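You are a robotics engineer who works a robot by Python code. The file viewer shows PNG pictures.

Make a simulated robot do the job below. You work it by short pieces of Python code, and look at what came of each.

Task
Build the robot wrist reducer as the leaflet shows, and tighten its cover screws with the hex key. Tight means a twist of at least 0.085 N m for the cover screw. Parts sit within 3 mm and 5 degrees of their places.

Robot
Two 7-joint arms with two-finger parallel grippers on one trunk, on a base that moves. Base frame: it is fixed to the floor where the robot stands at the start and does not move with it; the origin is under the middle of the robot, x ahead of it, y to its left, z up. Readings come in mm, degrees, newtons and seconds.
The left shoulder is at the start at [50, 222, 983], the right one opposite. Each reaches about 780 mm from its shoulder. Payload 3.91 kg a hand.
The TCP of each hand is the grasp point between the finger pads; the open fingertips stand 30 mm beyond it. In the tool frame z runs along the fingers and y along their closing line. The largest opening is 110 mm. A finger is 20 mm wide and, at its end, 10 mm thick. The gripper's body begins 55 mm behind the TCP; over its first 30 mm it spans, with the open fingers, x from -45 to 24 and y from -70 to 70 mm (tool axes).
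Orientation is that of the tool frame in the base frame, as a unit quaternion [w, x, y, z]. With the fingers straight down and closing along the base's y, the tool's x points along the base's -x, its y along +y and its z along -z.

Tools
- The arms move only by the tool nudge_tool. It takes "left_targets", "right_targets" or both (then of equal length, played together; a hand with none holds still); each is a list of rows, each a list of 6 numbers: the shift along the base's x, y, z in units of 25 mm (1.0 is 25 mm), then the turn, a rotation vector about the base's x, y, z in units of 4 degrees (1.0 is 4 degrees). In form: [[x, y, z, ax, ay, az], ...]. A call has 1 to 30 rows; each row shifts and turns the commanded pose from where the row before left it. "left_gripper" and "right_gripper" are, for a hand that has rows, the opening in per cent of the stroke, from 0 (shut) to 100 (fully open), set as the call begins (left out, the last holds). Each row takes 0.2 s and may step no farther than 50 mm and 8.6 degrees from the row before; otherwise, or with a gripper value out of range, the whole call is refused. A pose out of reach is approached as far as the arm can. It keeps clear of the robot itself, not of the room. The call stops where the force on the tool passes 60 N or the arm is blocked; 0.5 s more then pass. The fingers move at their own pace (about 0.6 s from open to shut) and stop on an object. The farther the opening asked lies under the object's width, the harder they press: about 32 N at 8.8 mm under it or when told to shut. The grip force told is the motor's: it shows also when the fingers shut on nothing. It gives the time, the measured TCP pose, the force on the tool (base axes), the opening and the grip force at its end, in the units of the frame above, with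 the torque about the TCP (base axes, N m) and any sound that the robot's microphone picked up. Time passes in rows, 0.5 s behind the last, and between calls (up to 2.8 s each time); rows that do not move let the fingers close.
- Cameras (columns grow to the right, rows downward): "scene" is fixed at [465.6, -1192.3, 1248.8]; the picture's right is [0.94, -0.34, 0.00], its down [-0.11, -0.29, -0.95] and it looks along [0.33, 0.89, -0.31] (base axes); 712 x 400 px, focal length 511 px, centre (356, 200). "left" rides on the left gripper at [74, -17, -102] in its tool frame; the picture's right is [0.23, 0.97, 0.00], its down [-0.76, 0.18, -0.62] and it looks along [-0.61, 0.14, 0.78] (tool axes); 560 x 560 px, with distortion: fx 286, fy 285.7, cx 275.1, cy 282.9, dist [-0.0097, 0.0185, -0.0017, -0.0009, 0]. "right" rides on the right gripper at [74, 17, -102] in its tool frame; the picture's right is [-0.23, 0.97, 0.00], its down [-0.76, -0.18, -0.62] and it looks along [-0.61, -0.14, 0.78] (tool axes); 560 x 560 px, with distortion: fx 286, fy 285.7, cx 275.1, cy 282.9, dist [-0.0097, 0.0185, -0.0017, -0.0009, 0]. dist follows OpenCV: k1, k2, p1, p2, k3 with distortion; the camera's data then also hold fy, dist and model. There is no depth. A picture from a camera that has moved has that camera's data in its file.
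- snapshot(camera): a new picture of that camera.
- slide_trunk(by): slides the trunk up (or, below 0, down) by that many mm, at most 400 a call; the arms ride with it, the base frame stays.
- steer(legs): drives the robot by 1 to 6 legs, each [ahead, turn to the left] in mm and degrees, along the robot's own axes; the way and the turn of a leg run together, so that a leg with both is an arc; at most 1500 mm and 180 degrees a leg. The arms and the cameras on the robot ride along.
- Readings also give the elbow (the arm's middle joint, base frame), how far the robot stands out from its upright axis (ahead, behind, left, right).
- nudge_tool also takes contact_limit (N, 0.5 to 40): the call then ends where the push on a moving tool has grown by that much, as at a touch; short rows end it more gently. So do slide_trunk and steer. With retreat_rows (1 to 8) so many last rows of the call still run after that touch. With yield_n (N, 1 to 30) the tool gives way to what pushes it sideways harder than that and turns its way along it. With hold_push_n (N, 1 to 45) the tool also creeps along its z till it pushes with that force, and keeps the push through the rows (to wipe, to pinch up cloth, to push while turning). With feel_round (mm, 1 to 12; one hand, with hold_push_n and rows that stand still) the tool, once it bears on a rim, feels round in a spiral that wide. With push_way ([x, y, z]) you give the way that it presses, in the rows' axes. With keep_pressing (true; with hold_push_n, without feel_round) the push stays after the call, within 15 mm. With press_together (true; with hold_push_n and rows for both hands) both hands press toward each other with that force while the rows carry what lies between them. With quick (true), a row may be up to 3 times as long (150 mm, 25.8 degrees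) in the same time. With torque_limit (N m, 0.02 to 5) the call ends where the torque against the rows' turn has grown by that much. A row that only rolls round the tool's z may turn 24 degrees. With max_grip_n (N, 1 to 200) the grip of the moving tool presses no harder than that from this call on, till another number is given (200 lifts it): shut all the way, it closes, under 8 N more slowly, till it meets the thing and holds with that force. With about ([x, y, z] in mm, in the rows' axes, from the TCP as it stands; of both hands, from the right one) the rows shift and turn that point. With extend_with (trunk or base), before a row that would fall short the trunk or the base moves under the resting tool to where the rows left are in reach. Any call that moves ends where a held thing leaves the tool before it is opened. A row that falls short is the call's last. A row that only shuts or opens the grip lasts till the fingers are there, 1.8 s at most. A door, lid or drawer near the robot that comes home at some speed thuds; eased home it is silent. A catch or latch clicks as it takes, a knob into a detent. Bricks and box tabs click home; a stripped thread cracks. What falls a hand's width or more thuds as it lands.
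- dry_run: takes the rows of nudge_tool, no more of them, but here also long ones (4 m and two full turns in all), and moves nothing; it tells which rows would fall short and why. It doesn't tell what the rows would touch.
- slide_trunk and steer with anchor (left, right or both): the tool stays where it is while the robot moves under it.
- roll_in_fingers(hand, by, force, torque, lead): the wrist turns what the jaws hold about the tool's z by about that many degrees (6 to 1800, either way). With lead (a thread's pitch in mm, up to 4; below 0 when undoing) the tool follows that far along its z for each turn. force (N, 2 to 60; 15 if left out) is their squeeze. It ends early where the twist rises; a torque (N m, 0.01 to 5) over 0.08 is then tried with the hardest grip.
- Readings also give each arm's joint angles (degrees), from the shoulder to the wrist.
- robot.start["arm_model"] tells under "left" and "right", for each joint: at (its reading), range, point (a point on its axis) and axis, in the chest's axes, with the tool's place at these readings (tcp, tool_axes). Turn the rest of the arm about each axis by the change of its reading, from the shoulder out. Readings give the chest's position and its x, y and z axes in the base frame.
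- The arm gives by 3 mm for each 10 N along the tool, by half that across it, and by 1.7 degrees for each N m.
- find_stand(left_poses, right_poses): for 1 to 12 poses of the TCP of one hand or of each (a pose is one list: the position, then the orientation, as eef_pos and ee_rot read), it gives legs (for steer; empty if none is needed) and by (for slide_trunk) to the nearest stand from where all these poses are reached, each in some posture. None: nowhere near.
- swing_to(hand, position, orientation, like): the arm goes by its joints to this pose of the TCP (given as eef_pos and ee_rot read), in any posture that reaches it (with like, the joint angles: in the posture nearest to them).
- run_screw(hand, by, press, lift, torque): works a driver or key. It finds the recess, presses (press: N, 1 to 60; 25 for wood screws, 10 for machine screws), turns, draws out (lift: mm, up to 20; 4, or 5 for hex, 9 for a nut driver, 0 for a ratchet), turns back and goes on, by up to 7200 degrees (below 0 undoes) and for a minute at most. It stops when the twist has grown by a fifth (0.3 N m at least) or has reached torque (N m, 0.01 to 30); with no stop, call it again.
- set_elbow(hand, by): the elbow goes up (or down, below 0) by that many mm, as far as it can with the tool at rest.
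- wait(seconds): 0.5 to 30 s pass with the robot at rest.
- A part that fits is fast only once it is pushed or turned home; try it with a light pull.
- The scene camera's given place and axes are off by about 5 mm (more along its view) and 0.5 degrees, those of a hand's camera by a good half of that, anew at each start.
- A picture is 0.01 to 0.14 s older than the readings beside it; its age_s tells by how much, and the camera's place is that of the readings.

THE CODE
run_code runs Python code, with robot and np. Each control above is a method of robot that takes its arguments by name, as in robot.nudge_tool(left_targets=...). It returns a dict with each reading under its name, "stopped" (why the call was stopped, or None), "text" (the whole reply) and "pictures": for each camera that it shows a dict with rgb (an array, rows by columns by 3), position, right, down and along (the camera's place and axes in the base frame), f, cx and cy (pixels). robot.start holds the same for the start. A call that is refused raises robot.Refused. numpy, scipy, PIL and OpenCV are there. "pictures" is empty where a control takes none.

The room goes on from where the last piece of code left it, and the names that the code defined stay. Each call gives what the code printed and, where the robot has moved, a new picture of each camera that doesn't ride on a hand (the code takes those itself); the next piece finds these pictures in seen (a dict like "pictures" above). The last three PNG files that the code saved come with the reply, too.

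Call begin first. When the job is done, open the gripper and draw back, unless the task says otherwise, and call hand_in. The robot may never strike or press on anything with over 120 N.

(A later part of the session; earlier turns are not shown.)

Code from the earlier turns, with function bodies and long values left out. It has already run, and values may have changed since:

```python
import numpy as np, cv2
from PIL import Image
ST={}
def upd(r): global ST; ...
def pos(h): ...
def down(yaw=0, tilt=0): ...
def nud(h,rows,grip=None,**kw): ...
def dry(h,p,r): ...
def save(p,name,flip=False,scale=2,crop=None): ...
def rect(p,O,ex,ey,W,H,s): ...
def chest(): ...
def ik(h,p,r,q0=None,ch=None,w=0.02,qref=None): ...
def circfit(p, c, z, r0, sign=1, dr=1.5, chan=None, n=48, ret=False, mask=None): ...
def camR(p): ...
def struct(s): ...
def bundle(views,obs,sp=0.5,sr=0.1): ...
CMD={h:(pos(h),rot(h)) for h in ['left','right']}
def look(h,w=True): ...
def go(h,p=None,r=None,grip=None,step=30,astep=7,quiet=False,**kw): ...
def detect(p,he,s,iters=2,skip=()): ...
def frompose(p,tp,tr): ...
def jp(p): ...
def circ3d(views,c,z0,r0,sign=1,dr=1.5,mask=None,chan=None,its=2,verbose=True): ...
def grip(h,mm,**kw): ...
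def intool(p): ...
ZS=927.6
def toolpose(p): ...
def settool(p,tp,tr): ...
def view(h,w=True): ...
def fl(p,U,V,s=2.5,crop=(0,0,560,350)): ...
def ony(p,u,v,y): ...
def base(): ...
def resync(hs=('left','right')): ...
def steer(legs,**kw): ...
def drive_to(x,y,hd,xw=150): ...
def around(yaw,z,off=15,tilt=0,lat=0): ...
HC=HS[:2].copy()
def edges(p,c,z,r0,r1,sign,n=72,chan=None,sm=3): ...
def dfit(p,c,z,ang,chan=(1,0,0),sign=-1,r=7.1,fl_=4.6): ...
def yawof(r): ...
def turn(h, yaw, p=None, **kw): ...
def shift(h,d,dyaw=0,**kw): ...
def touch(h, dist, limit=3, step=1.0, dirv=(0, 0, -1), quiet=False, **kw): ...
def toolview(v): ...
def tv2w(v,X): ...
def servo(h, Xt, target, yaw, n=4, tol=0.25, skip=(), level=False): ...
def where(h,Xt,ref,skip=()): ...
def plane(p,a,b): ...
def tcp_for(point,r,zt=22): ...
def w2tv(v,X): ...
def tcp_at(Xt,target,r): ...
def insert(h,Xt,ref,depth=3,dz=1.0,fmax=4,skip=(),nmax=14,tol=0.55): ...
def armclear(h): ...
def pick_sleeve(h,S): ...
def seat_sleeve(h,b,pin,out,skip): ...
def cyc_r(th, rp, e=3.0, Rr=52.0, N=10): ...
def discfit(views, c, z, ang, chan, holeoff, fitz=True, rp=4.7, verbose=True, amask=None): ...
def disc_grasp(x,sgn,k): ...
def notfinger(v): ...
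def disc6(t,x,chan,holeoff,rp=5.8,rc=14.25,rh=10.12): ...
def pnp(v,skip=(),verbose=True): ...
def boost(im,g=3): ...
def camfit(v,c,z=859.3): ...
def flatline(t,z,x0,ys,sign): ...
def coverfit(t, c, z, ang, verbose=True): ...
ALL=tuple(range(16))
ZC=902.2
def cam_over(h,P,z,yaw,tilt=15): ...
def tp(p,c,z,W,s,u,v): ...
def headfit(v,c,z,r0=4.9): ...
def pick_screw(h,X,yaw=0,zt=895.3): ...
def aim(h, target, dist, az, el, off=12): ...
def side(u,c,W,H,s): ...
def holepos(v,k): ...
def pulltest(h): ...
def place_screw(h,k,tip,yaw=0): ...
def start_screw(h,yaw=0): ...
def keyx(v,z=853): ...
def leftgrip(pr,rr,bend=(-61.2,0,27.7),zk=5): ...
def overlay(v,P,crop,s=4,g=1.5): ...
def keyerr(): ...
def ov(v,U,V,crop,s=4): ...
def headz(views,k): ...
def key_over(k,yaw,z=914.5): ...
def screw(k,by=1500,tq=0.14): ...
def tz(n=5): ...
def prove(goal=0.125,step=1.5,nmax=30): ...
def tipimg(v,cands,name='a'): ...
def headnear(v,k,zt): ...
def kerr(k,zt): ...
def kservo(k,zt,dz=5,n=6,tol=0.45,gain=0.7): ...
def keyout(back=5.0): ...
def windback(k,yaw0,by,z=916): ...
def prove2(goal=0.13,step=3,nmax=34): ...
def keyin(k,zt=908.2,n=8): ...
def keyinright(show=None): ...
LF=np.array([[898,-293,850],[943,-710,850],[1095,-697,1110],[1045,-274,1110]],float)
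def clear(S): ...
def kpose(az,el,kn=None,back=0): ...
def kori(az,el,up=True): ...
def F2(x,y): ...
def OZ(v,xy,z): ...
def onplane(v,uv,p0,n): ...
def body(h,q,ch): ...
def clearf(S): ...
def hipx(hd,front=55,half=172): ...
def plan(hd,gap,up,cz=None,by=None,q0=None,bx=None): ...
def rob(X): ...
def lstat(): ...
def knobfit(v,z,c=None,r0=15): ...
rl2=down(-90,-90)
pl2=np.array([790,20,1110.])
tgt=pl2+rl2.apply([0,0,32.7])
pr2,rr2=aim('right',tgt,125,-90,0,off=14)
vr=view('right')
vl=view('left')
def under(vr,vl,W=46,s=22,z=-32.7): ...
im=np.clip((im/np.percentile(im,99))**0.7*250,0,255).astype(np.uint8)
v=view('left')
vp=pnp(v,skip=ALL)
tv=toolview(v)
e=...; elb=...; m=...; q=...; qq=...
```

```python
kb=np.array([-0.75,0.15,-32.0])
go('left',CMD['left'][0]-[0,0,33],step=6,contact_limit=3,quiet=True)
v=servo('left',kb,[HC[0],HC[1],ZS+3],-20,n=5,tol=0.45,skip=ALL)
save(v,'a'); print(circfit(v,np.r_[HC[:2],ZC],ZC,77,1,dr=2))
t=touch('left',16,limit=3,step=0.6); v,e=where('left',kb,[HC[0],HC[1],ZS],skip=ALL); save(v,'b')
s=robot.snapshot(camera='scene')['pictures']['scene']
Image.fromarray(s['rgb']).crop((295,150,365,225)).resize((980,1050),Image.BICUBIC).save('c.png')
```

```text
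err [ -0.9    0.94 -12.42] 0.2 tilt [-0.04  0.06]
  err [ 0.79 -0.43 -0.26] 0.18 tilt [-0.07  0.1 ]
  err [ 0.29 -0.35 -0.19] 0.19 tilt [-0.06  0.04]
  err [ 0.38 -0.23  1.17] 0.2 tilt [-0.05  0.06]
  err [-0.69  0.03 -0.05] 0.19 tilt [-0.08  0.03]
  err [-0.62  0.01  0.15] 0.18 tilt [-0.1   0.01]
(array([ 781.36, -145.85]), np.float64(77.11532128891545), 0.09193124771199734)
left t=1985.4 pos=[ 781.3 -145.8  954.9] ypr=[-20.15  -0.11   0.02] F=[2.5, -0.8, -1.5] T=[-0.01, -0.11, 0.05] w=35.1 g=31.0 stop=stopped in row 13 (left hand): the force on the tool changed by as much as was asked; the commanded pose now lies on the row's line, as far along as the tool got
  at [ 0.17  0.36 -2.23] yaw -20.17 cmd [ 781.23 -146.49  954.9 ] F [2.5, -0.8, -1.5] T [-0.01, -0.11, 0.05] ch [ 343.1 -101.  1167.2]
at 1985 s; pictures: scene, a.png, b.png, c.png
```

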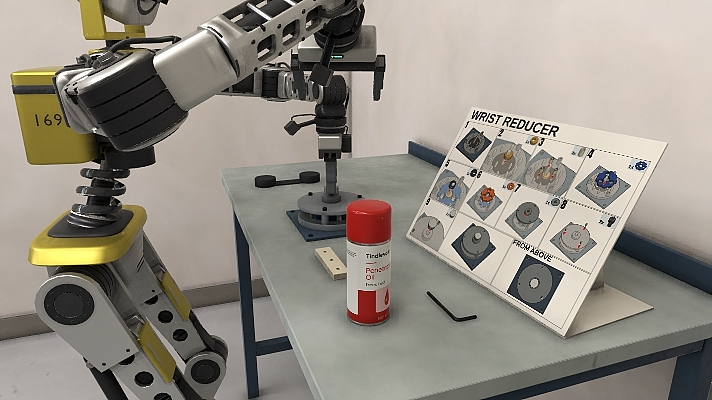

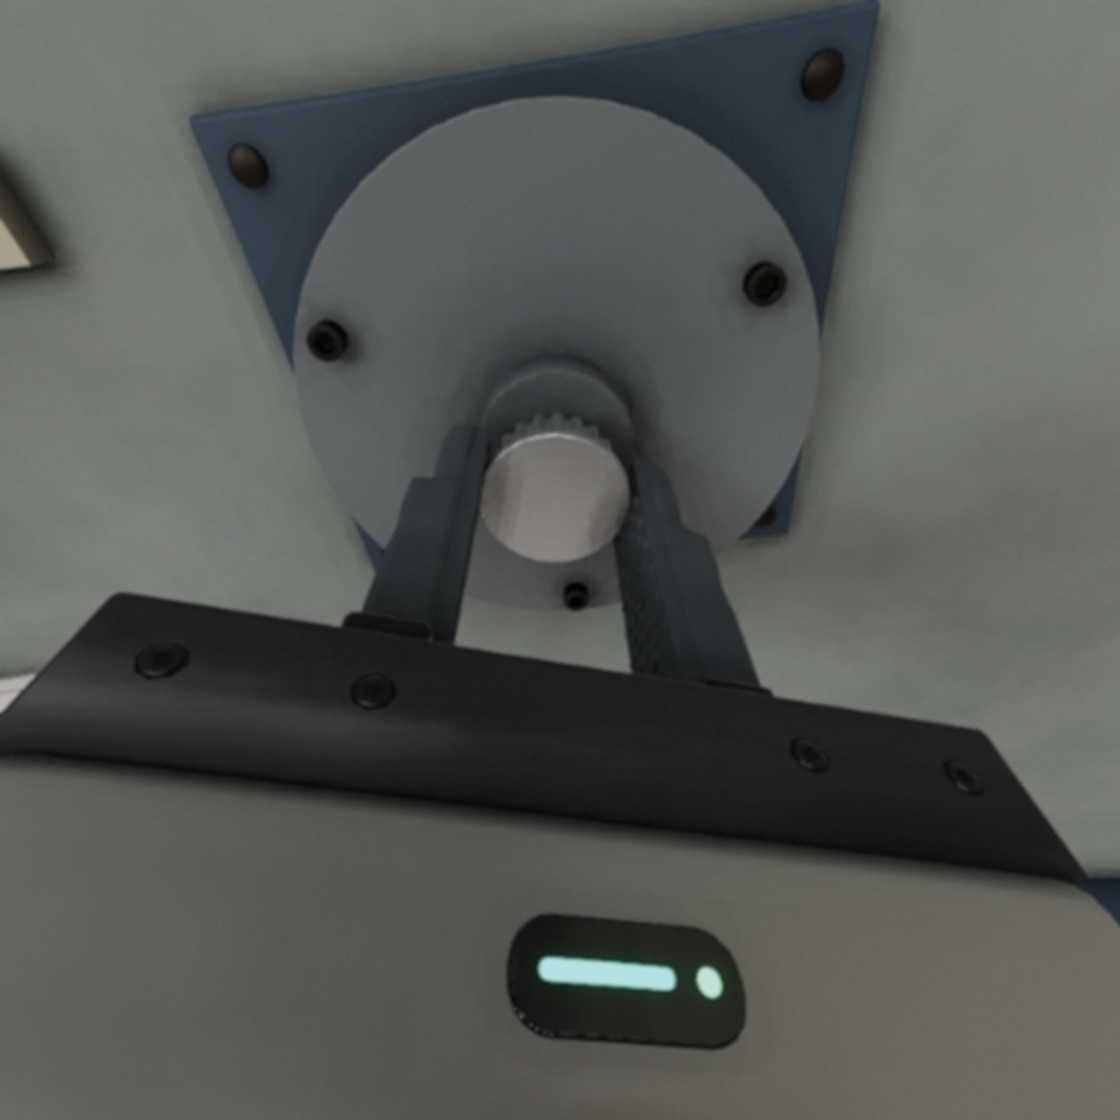

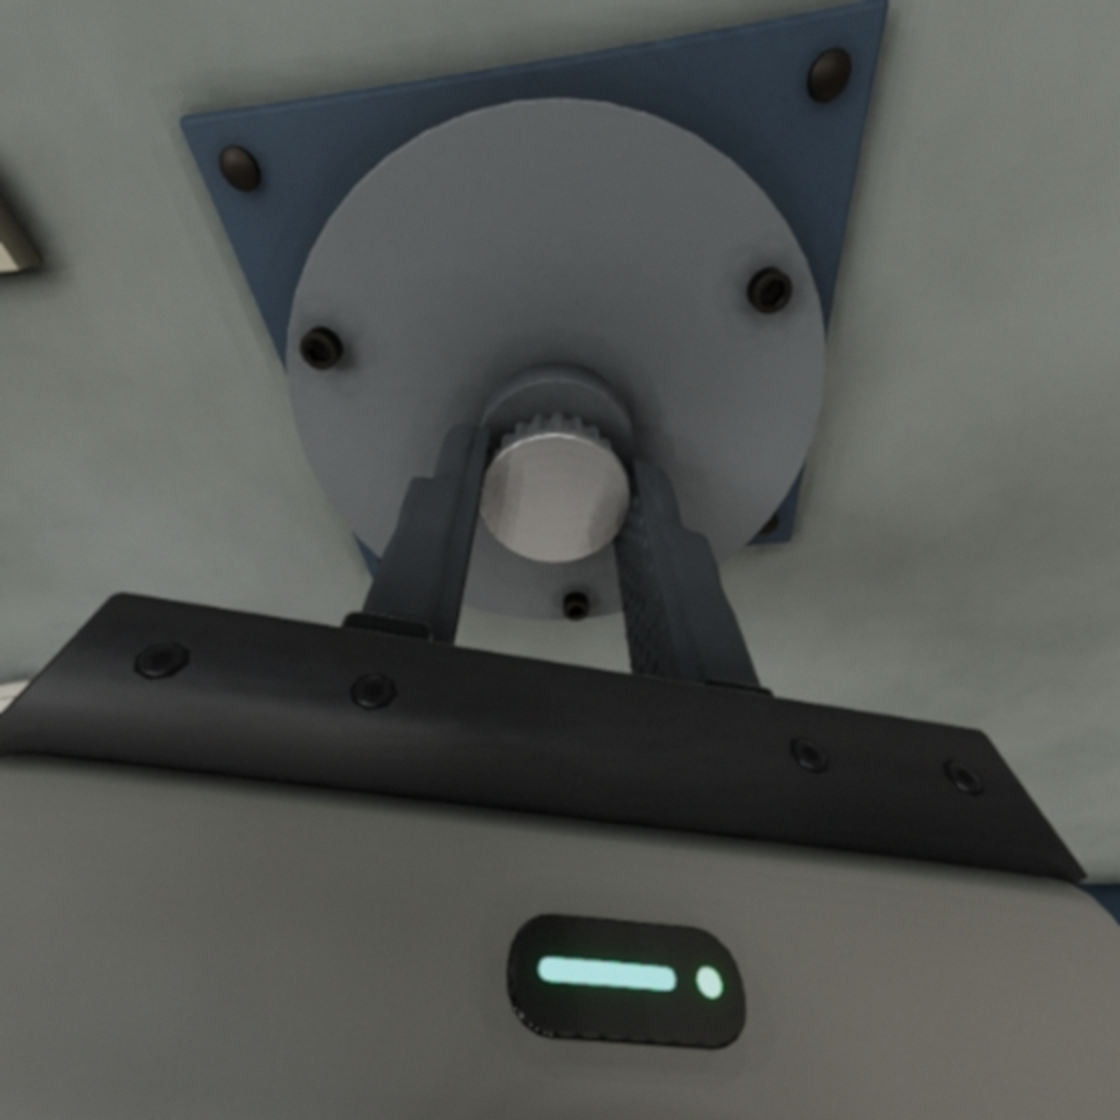

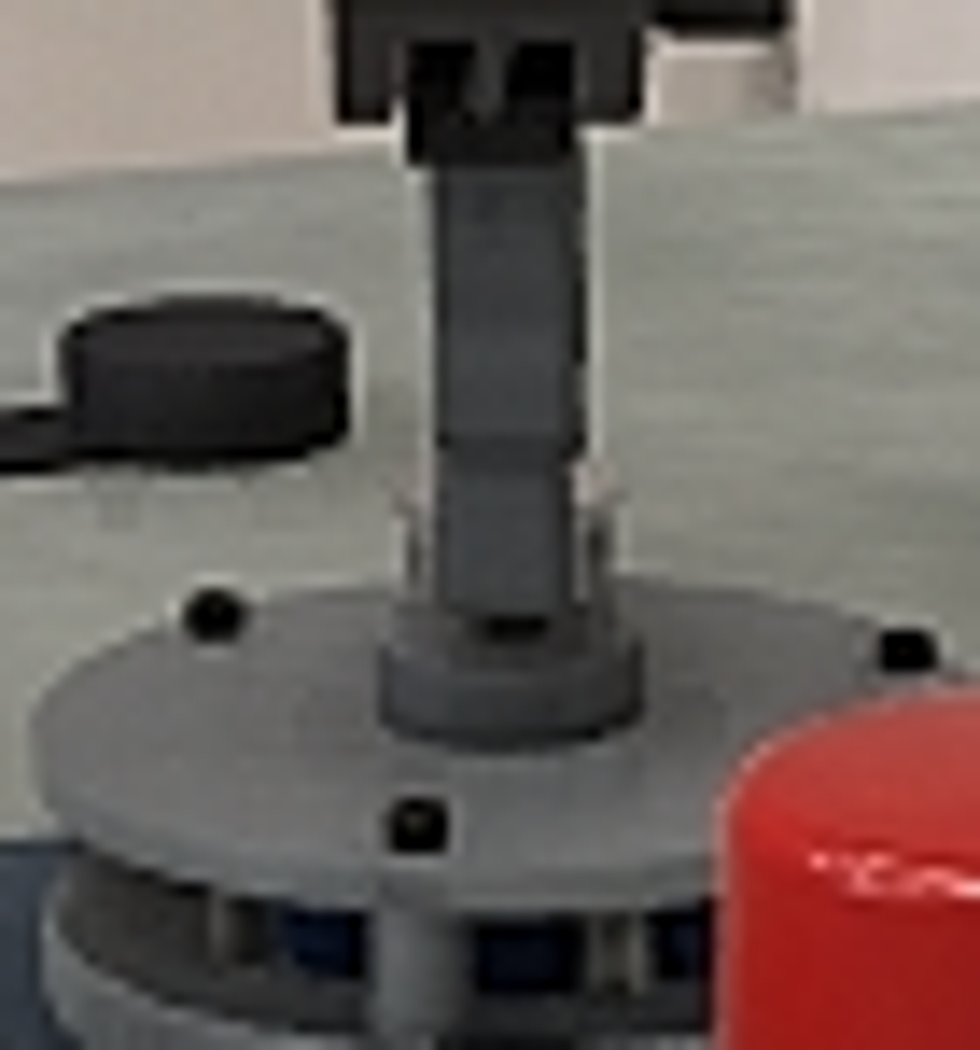

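```python
for i in range(6):
    F=np.array(ST['left_force']); shift('left',[0.25*F[0],0.25*F[1],0],quiet=True)
    t=touch('left',4,limit=8,step=0.5,quiet=True); txt=ST['text']
    v,e=where('left',kb,[HC[0],HC[1],ZS],skip=ALL); print(t,[l for l in txt.split('\n') if 'sound' in l or 'click' in l], circfit(toolview(v),[-0.7,0.1,-17.8],-17.8,18.6,1,dr=2))
    if e[2]<-10 or (t and i>=3): break
save(v,'a')
```

```text
at [ 0.34 -0.15 -5.35] yaw -20.17 cmd [ 781.85 -146.69  950.9 ] F [0.3, 2.4, 1.1] T [0.1, -0.04, -0.01] ch [ 342.9 -100.7 1167.2]
False [] (array([-0.7 ,  0.15]), np.float64(18.58662083816875), 0.09912209039996256)
  at [ 0.15  0.27 -9.21] yaw -20.2 cmd [ 781.93 -146.09  946.9 ] F [0.1, 0.7, 0.4] T [-0.03, 0.0, -0.03] ch [ 342.8 -100.9 1167.2]
False [] (array([-0.7 ,  0.16]), np.float64(18.620765829216726), 0.07569473183948183)
  at [ 0.69  0.09 -9.89] yaw -20.16 cmd [ 781.95 -145.92  949.1 ] F [3.6, -1.5, 0.7] T [-0.05, -0.03, 0.0] ch [ 343.  -101.1 1167.2]
True [] (array([-0.67,  0.12]), np.float64(18.607004314329508), 0.09884819478928719)
  at [ 0.71  0.11 -9.79] yaw -20.15 cmd [ 782.85 -146.29  949.1 ] F [0.1, 0.2, -0.8] T [-0.03, -0.02, 0.01] ch [ 342.8 -100.9 1167.2]
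True [] (array([-0.67,  0.13]), np.float64(18.608210378917306), 0.056124461850552976)
at 1995 s; pictures: scene, a.png
```

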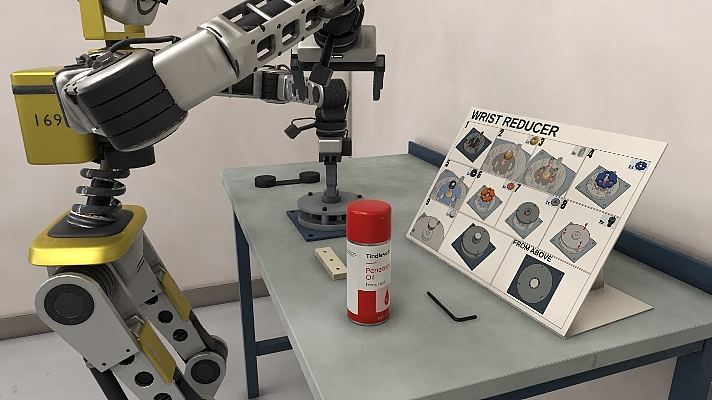

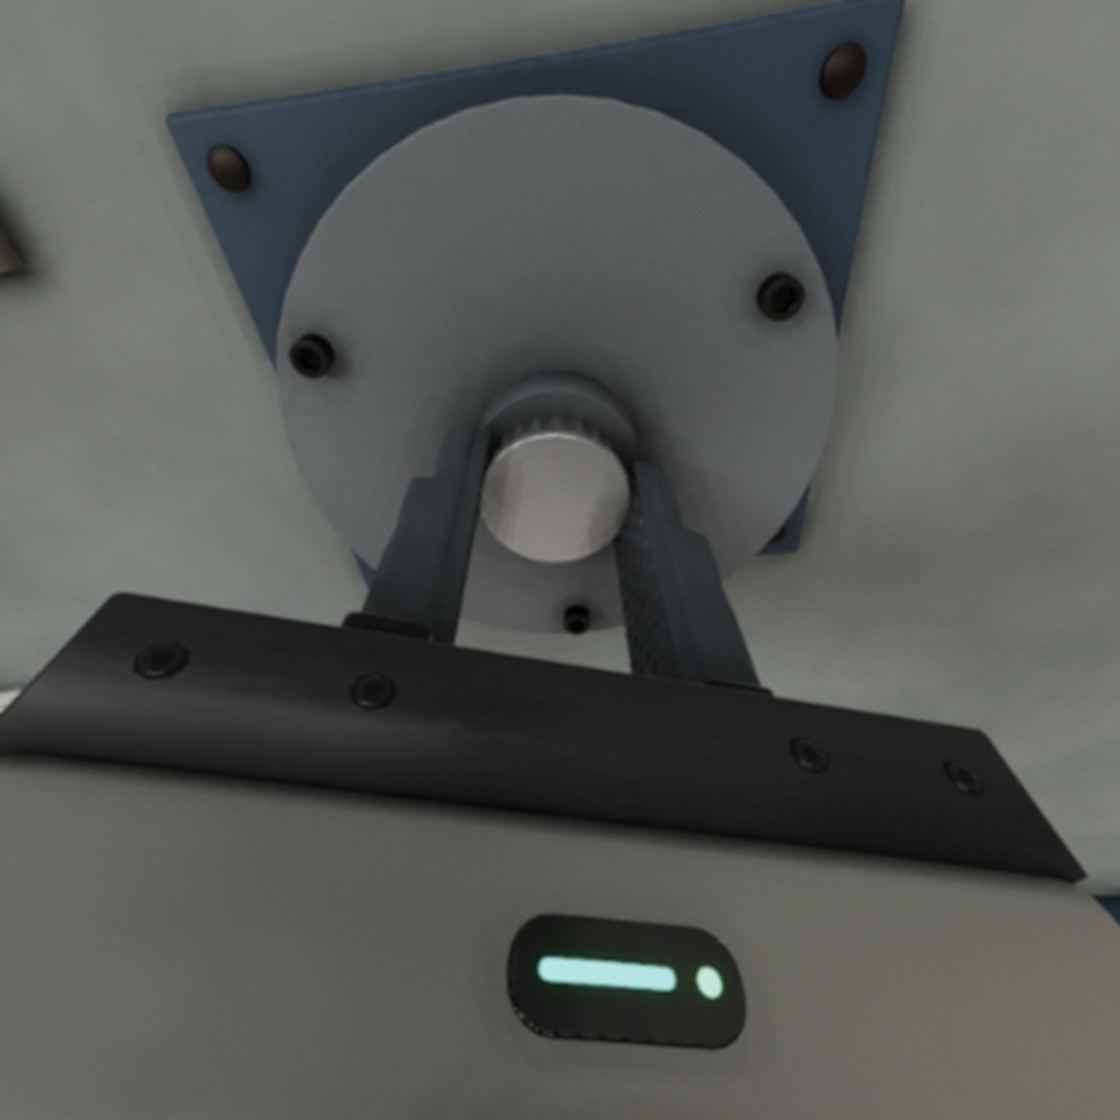

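```python
r=nud('left',[[0]*6]*12,hold_push_n=20); print(r['text'].split('chest axes')[1][:400], r['left_force'], r['left_eef_pos'], r['stopped'])
resync(['left'])
v,e=where('left',kb,[HC[0],HC[1],ZS],skip=ALL); print(circfit(toolview(v),[-0.7,0.1,-17.8],-17.8,18.6,1,dr=2))
T,F=tz(3); print(T,F)
s=robot.snapshot(camera='scene')['pictures']['scene']
Image.fromarray(s['rgb']).crop((295,150,365,225)).resize((980,1050),Image.BICUBIC).save('c.png')
```

```text
: [[0.9852, -0.1716, 0.0014], [0.1716, 0.9852, -0.0002], [-0.0013, 0.0004, 1.0]]
stops so far: 1 [0.8, 2.7, 19.0] [783.7, -146.2, 949.1] None
  at [ 0.81 -0.09 -9.79] yaw -20.14 cmd [ 783.7 -146.2  949.1] F [0.8, 2.7, 19.0] T [0.08, 0.01, 0.0] ch [ 342.4  -99.3 1168.2]
(array([-0.68,  0.19]), np.float64(18.555728857101776), 0.05456032019801249)
[0.07 0.01 0.03] [ 0.67  2.07 19.57]
at 2000 s; pictures: scene, c.png
```

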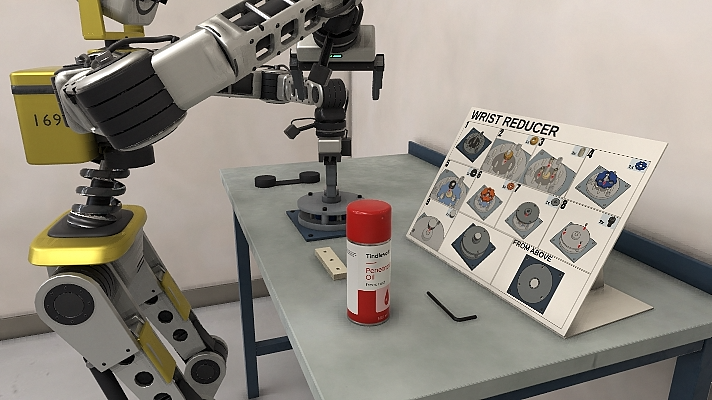

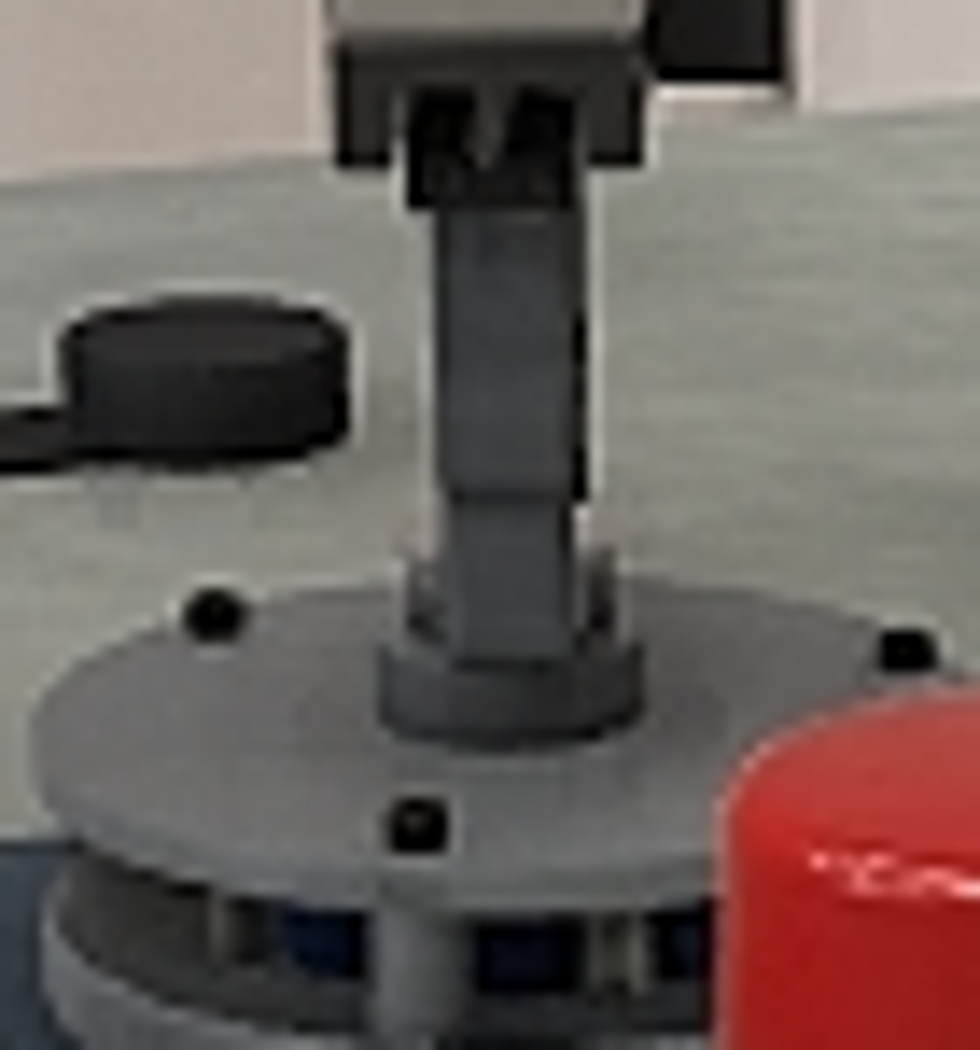

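```python
for i in range(5):
    F=np.array(ST['left_force'])
    if F[2]<3: break
    nud('left',[[0,0,min(2.0,0.25*F[2])/25,0,0,0]]); print(ST['left_force'],pos('left'))
grip('left',60); upd(robot.wait(seconds=0.5)); resync(['left'])
go('left',pos('left')+[0,0,25],down(-20),step=4,contact_limit=4)
VF=[]
v=pnp(view('left'),skip=ALL); VF.append(v); save(v,'a')
go('left',[HC[0],HC[1],1030],down(-20),step=10,quiet=True)
v=pnp(view('left'),skip=ALL); VF.append(v)
for z in (930,931,932,933): print(z,[knobfit(p,z,np.r_[HC[:2],0],18.7) for p in VF])
```

```text
[-0.7, 1.6, 14.3] [ 783.7 -146.2  949.1]
[-0.5, 1.9, 10.0] [ 783.7 -146.2  949.1]
[-0.4, 2.0, 7.0] [ 783.8 -146.2  949.1]
[-0.3, 0.2, 4.5] [ 783.8 -146.2  949.1]
[0.6, 1.3, 2.2] [ 783.8 -146.2  949.1]
left t=2005.3 pos=[ 781.6 -145.9  973.1] ypr=[-20.04   0.32  -0.17] F=[-0.3, -0.2, -0.8] T=[0.02, 0.01, 0.0] w=60.2 g=0.1 stop=None
pnp n 2 d [ 1.14 -0.62  0.36 -0.04 -0.02 -0.01] rms 0.09
pnp n 2 d [-0.31  0.09  0.08  0.01  0.04 -0.05] rms 0.07
930 [(array([ 782.91, -146.41]), np.float64(18.862094503872644), 0.05120968963096395), (array([ 782.49, -146.52]), np.float64(18.81087009846683), 0.05076161815389213)]
931 [(array([ 782.39, -146.35]), np.float64(18.731333892207246), 0.05166600365356189), (array([ 782.11, -146.48]), np.float64(18.71583799846015), 0.0504514221666863)]
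932 [(array([ 781.87, -146.29]), np.float64(18.60366711976917), 0.0516660318427018), (array([ 781.73, -146.44]), np.float64(18.625182193203063), 0.05165065001894398)]
933 [(array([ 781.35, -146.23]), np.float64(18.478535966027806), 0.05241709431659203), (array([ 781.36, -146.39]), np.float64(18.522753901683153), 0.0511762566338021)]
at 2008 s; pictures: scene, a.png
```

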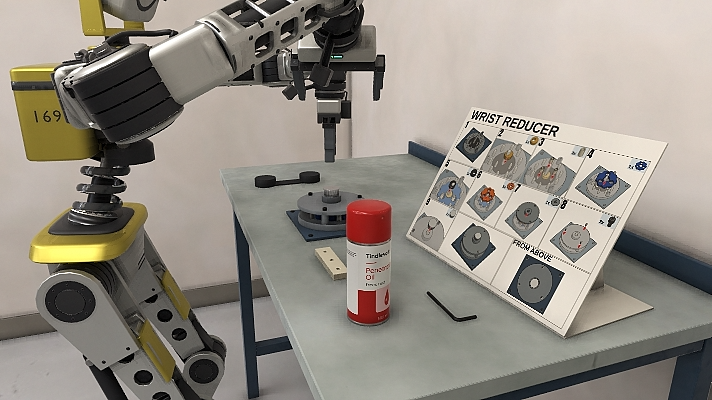

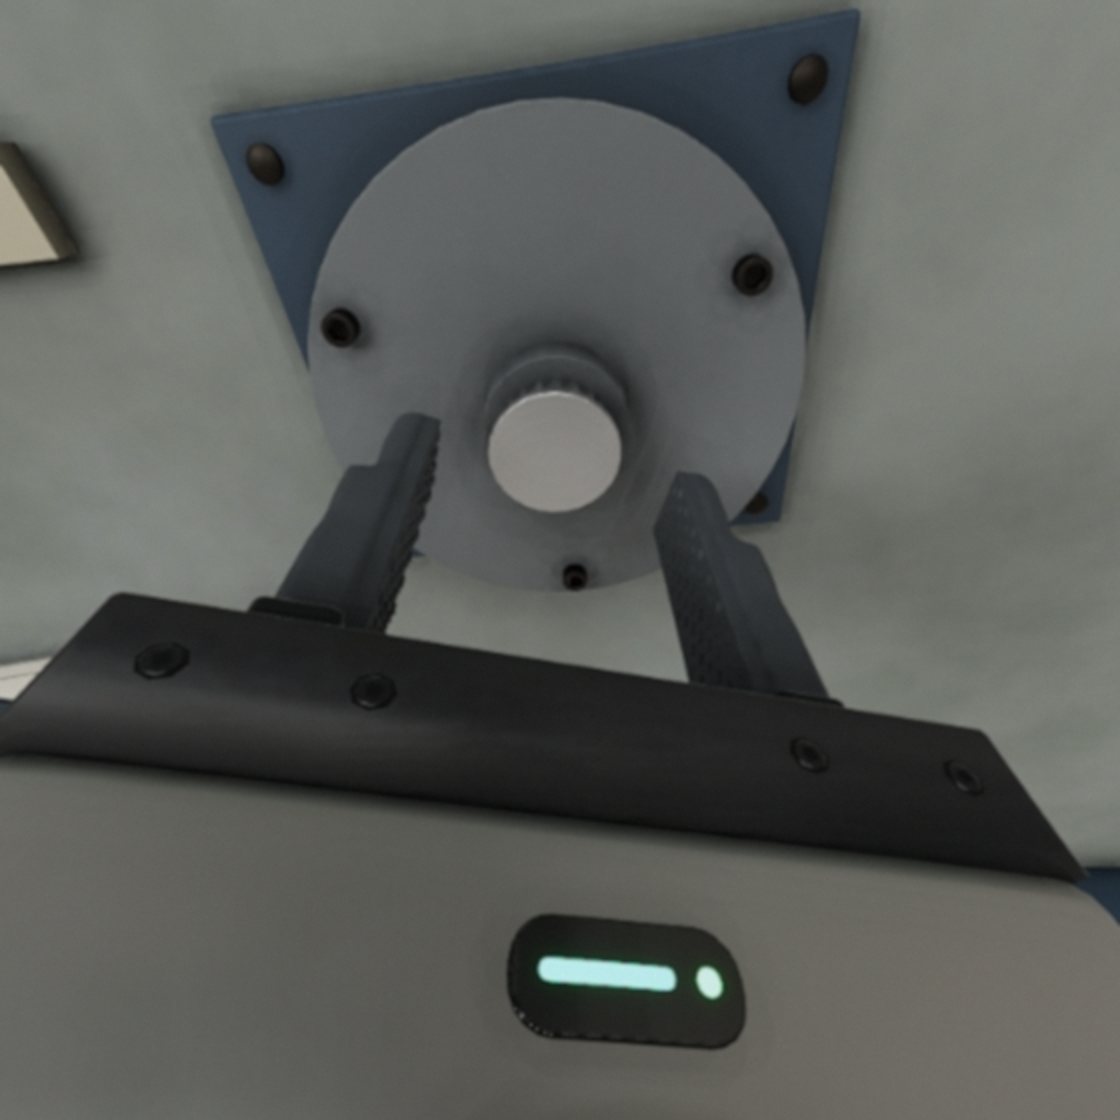

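```python
p,r=aim('left',[HC[0],HC[1],900],230,75,14,off=12)
q=np.array(ST['left_joint angles']); qq,e,elb,m=ik('left',p,r,q0=q,qref=q); print(p,np.round(qq),round(e,2),elb,round(m),clear(body('left',qq,chest())))
p,r=aim('left',[HC[0],HC[1],900],240,120,16,off=12)
qq,e,elb,m=ik('left',p,r,q0=q,qref=q); print(p,np.round(qq),round(e,2),elb,round(m),clear(body('left',qq,chest())),dry('left',p,r))
pr,rr=aim('right',[1000,-490,985],330,-175,22,off=20)
q=np.array(ST['right_joint angles']); qq,e,elb,m=ik('right',pr,rr,q0=q,qref=q); print(pr,np.round(qq),round(e,2),elb,round(m),clear(body('right',qq,chest())),dry('right',pr,rr))
```

```text
[824.29 -56.09 978.  ] [ 59.  50. -65.  88. 132. -65. -78.] 0.01 [ 645.42  291.86 1072.63] 32 {'leaf': 258, 'rib': 341, 'hous': 108, 'can': 507, 'wall': 364, 'table': 81}
[744.4  -46.28 984.14] [ 61.  73. -84. 138.  34. -24.  39.] 0.0 [ 570.22  368.66 1123.64] 6 {'leaf': 352, 'rib': 430, 'hous': 122, 'can': 470, 'wall': 490, 'table': 92} every row is in reach
[ 820.42 -525.99 1096.11] [ 88.  74. -78. 105.  77. -54.  20.] 0.0 [ 408.13 -622.56 1173.13] 39 {'leaf': 258, 'rib': 259, 'hous': 322, 'can': 64, 'wall': 458, 'table': 235} every row is in reach
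at 2008 s; pictures: scene
```

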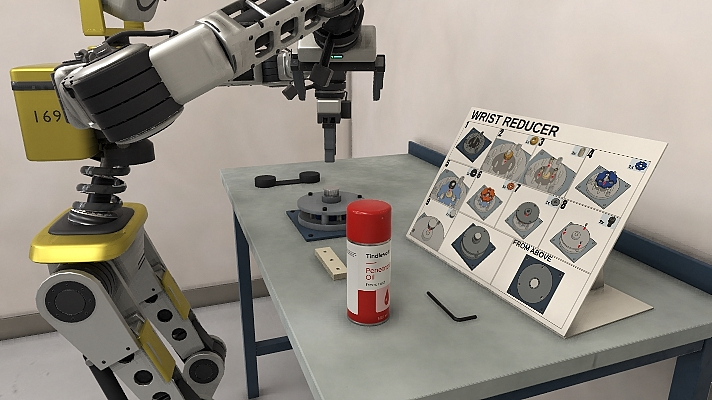

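```python
p,r=aim('left',[HC[0],HC[1],905],215,80,13,off=12)
go('left',[800,-70,1060],down(-70,-35),quiet=True); go('left',p+[0,0,50],r,quiet=True); go('left',p,r,step=10,contact_limit=4); lstat()
vl=view('left'); im,_=side(vl,[HC[0],HC[1],895],180,100,6); im=im.astype(float); Image.fromarray(np.clip((im/np.percentile(im,99))**0.7*250,0,255).astype(np.uint8)).save('a.png')
pr,rr=aim('right',[1000,-490,985],340,-178,30,off=20); print(pr)
go('right',[790,-470,1170],down(25,-40),quiet=True); go('right',pr,rr,step=15); print(armclear('right'))
vr=view('right'); ex=(LF[1]-LF[0]); ex/=np.linalg.norm(ex); ey=LF[0]-LF[3]; ey/=np.linalg.norm(ey)
Image.fromarray(rect(vr,LF[3]-5*ex-5*ey,ex,ey,435,312,2.8)).save('b.png')
```

```text
left t=2014.3 pos=[813.5 -65.9 976.4] ypr=[-100.58  -64.81    0.47] F=[0.1, 1.0, 0.1] T=[-0.01, 0.03, -0.01] w=60.2 g=0.0 stop=None
   q [50, 50, -56, 94, 124, -60, -71] elb [628.5, 297.8, 1051.0] ch 1171.0 {'leaf': 260, 'rib': 343, 'hous': 97, 'can': 497, 'wall': 383, 'table': 75}
[ 827.36 -516.24 1125.36]
right t=2018.8 pos=[ 827.8 -516.2 1126.2] ypr=[  1.65 -40.03   0.5 ] F=[-0.1, -0.2, 0.2] T=[-0.02, -0.03, -0.03] w=109.9 g=0.1 stop=None
231
at 2019 s; pictures: scene, a.png, b.png
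```

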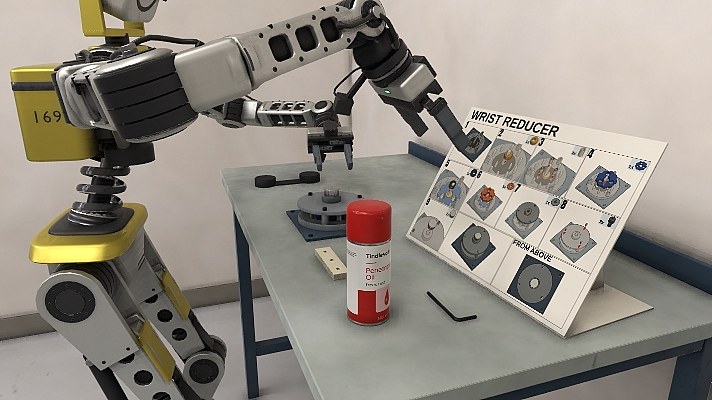

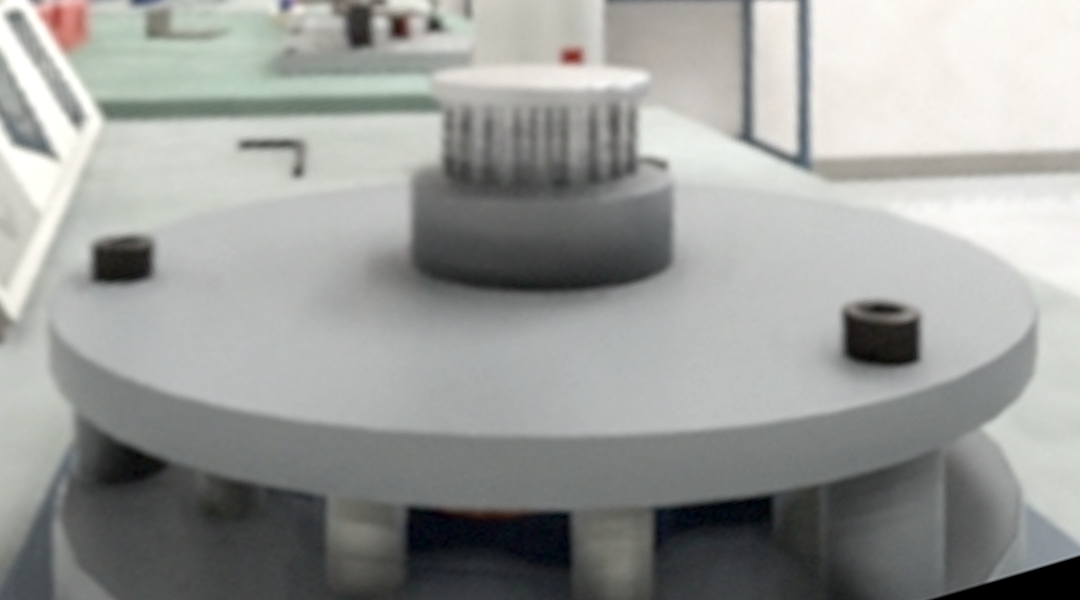

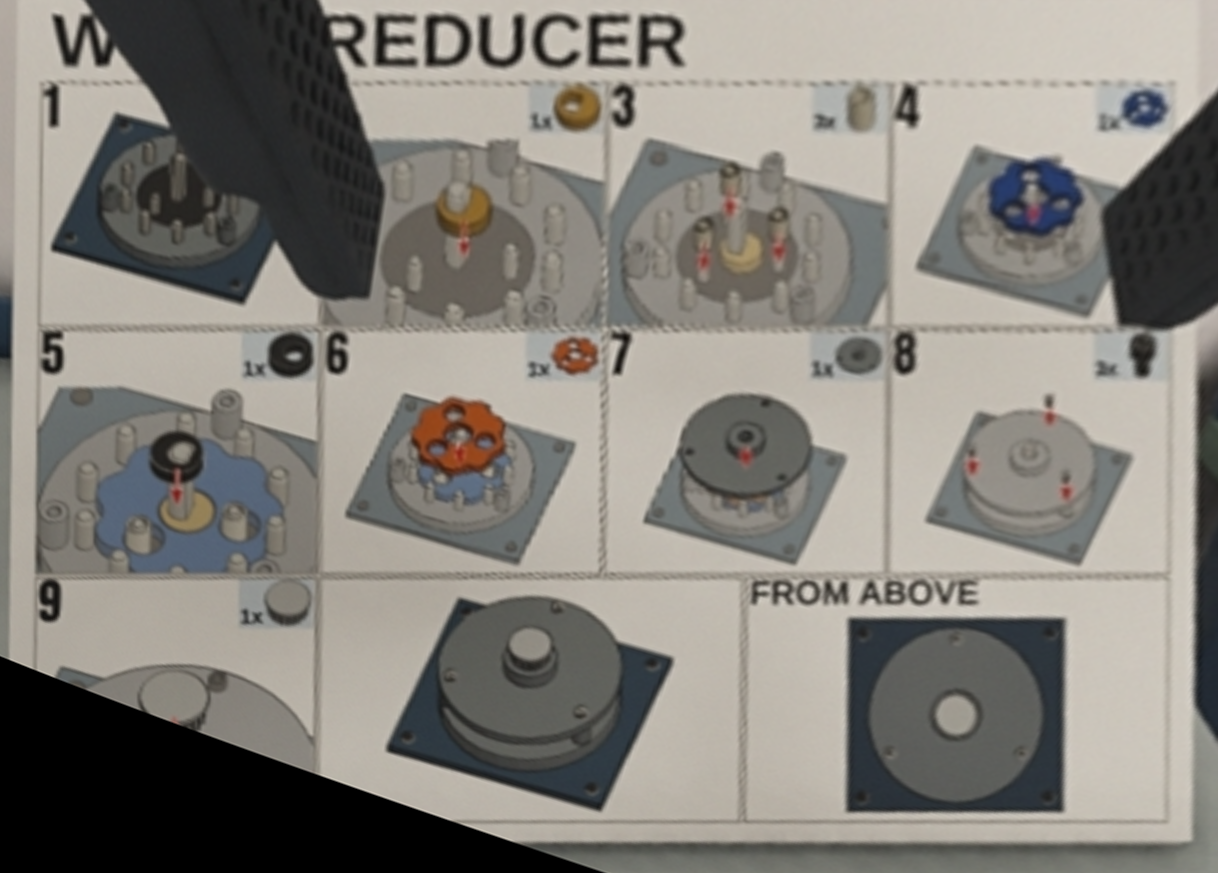

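```python
go('left',CMD['left'][0]+[0,60,90],step=15,quiet=True)
go('left',[720,170,1150],down(-40,-25),grip=100)
go('right',[690,-470,1190],down(-10,-20),grip=100)
steer([[-150,0]])
print(pos('left'),pos('right'),ST['left_grip_width'],ST['right_grip_width'])
s=robot.snapshot(camera='scene')['pictures']['scene']
Image.fromarray(s['rgb']).crop((240,150,520,350)).resize((1120,800),Image.BICUBIC).save('a.png')
# compare with the start picture
Image.fromarray(robot.start['pictures']['scene']['rgb']).save('b.png')
```

```text
left t=2024.5 pos=[ 719.3  170.2 1148.9] ypr=[-39.78 -24.92   0.05] F=[0.8, 0.0, -1.0] T=[0.03, -0.02, 0.01] w=109.8 g=0.1 stop=None
right t=2026.2 pos=[ 689.9 -467.9 1190.7] ypr=[ -9.95 -20.1    0.25] F=[-1.3, -0.6, 1.2] T=[-0.02, 0.02, 0.0] w=109.9 g=0.0 stop=None
steer None [198.  -74.5 -10.3] 1172.1
[ 575.9  194.3 1146.9] [ 540.8 -444.7 1190. ] 109.8 109.9
at 2028 s; pictures: scene, a.png, b.png
```

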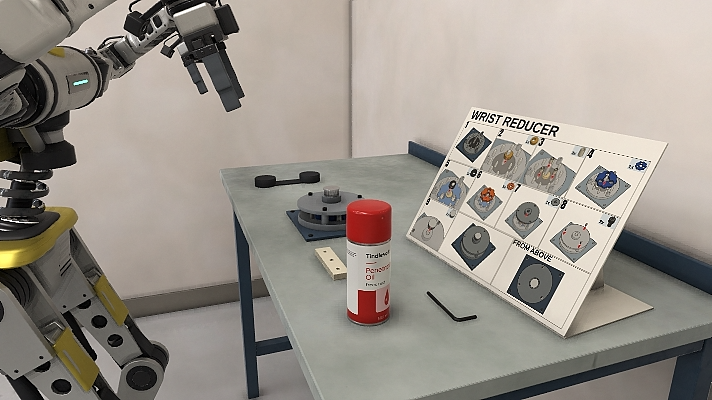

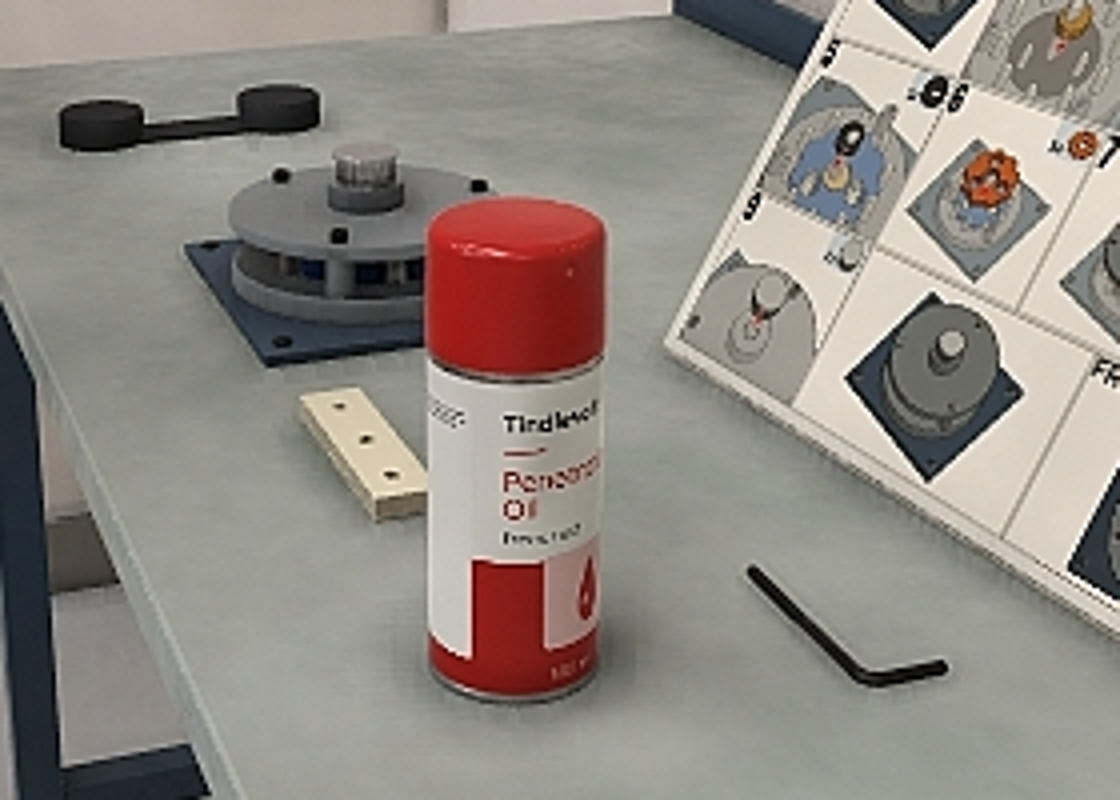

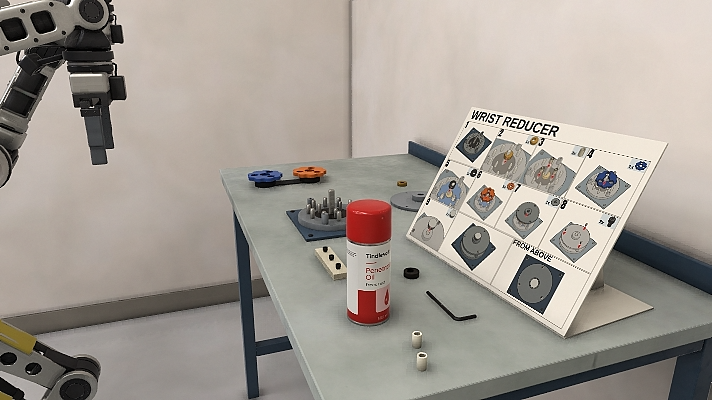

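Request:
hand_in()

```text
Handed in.
```

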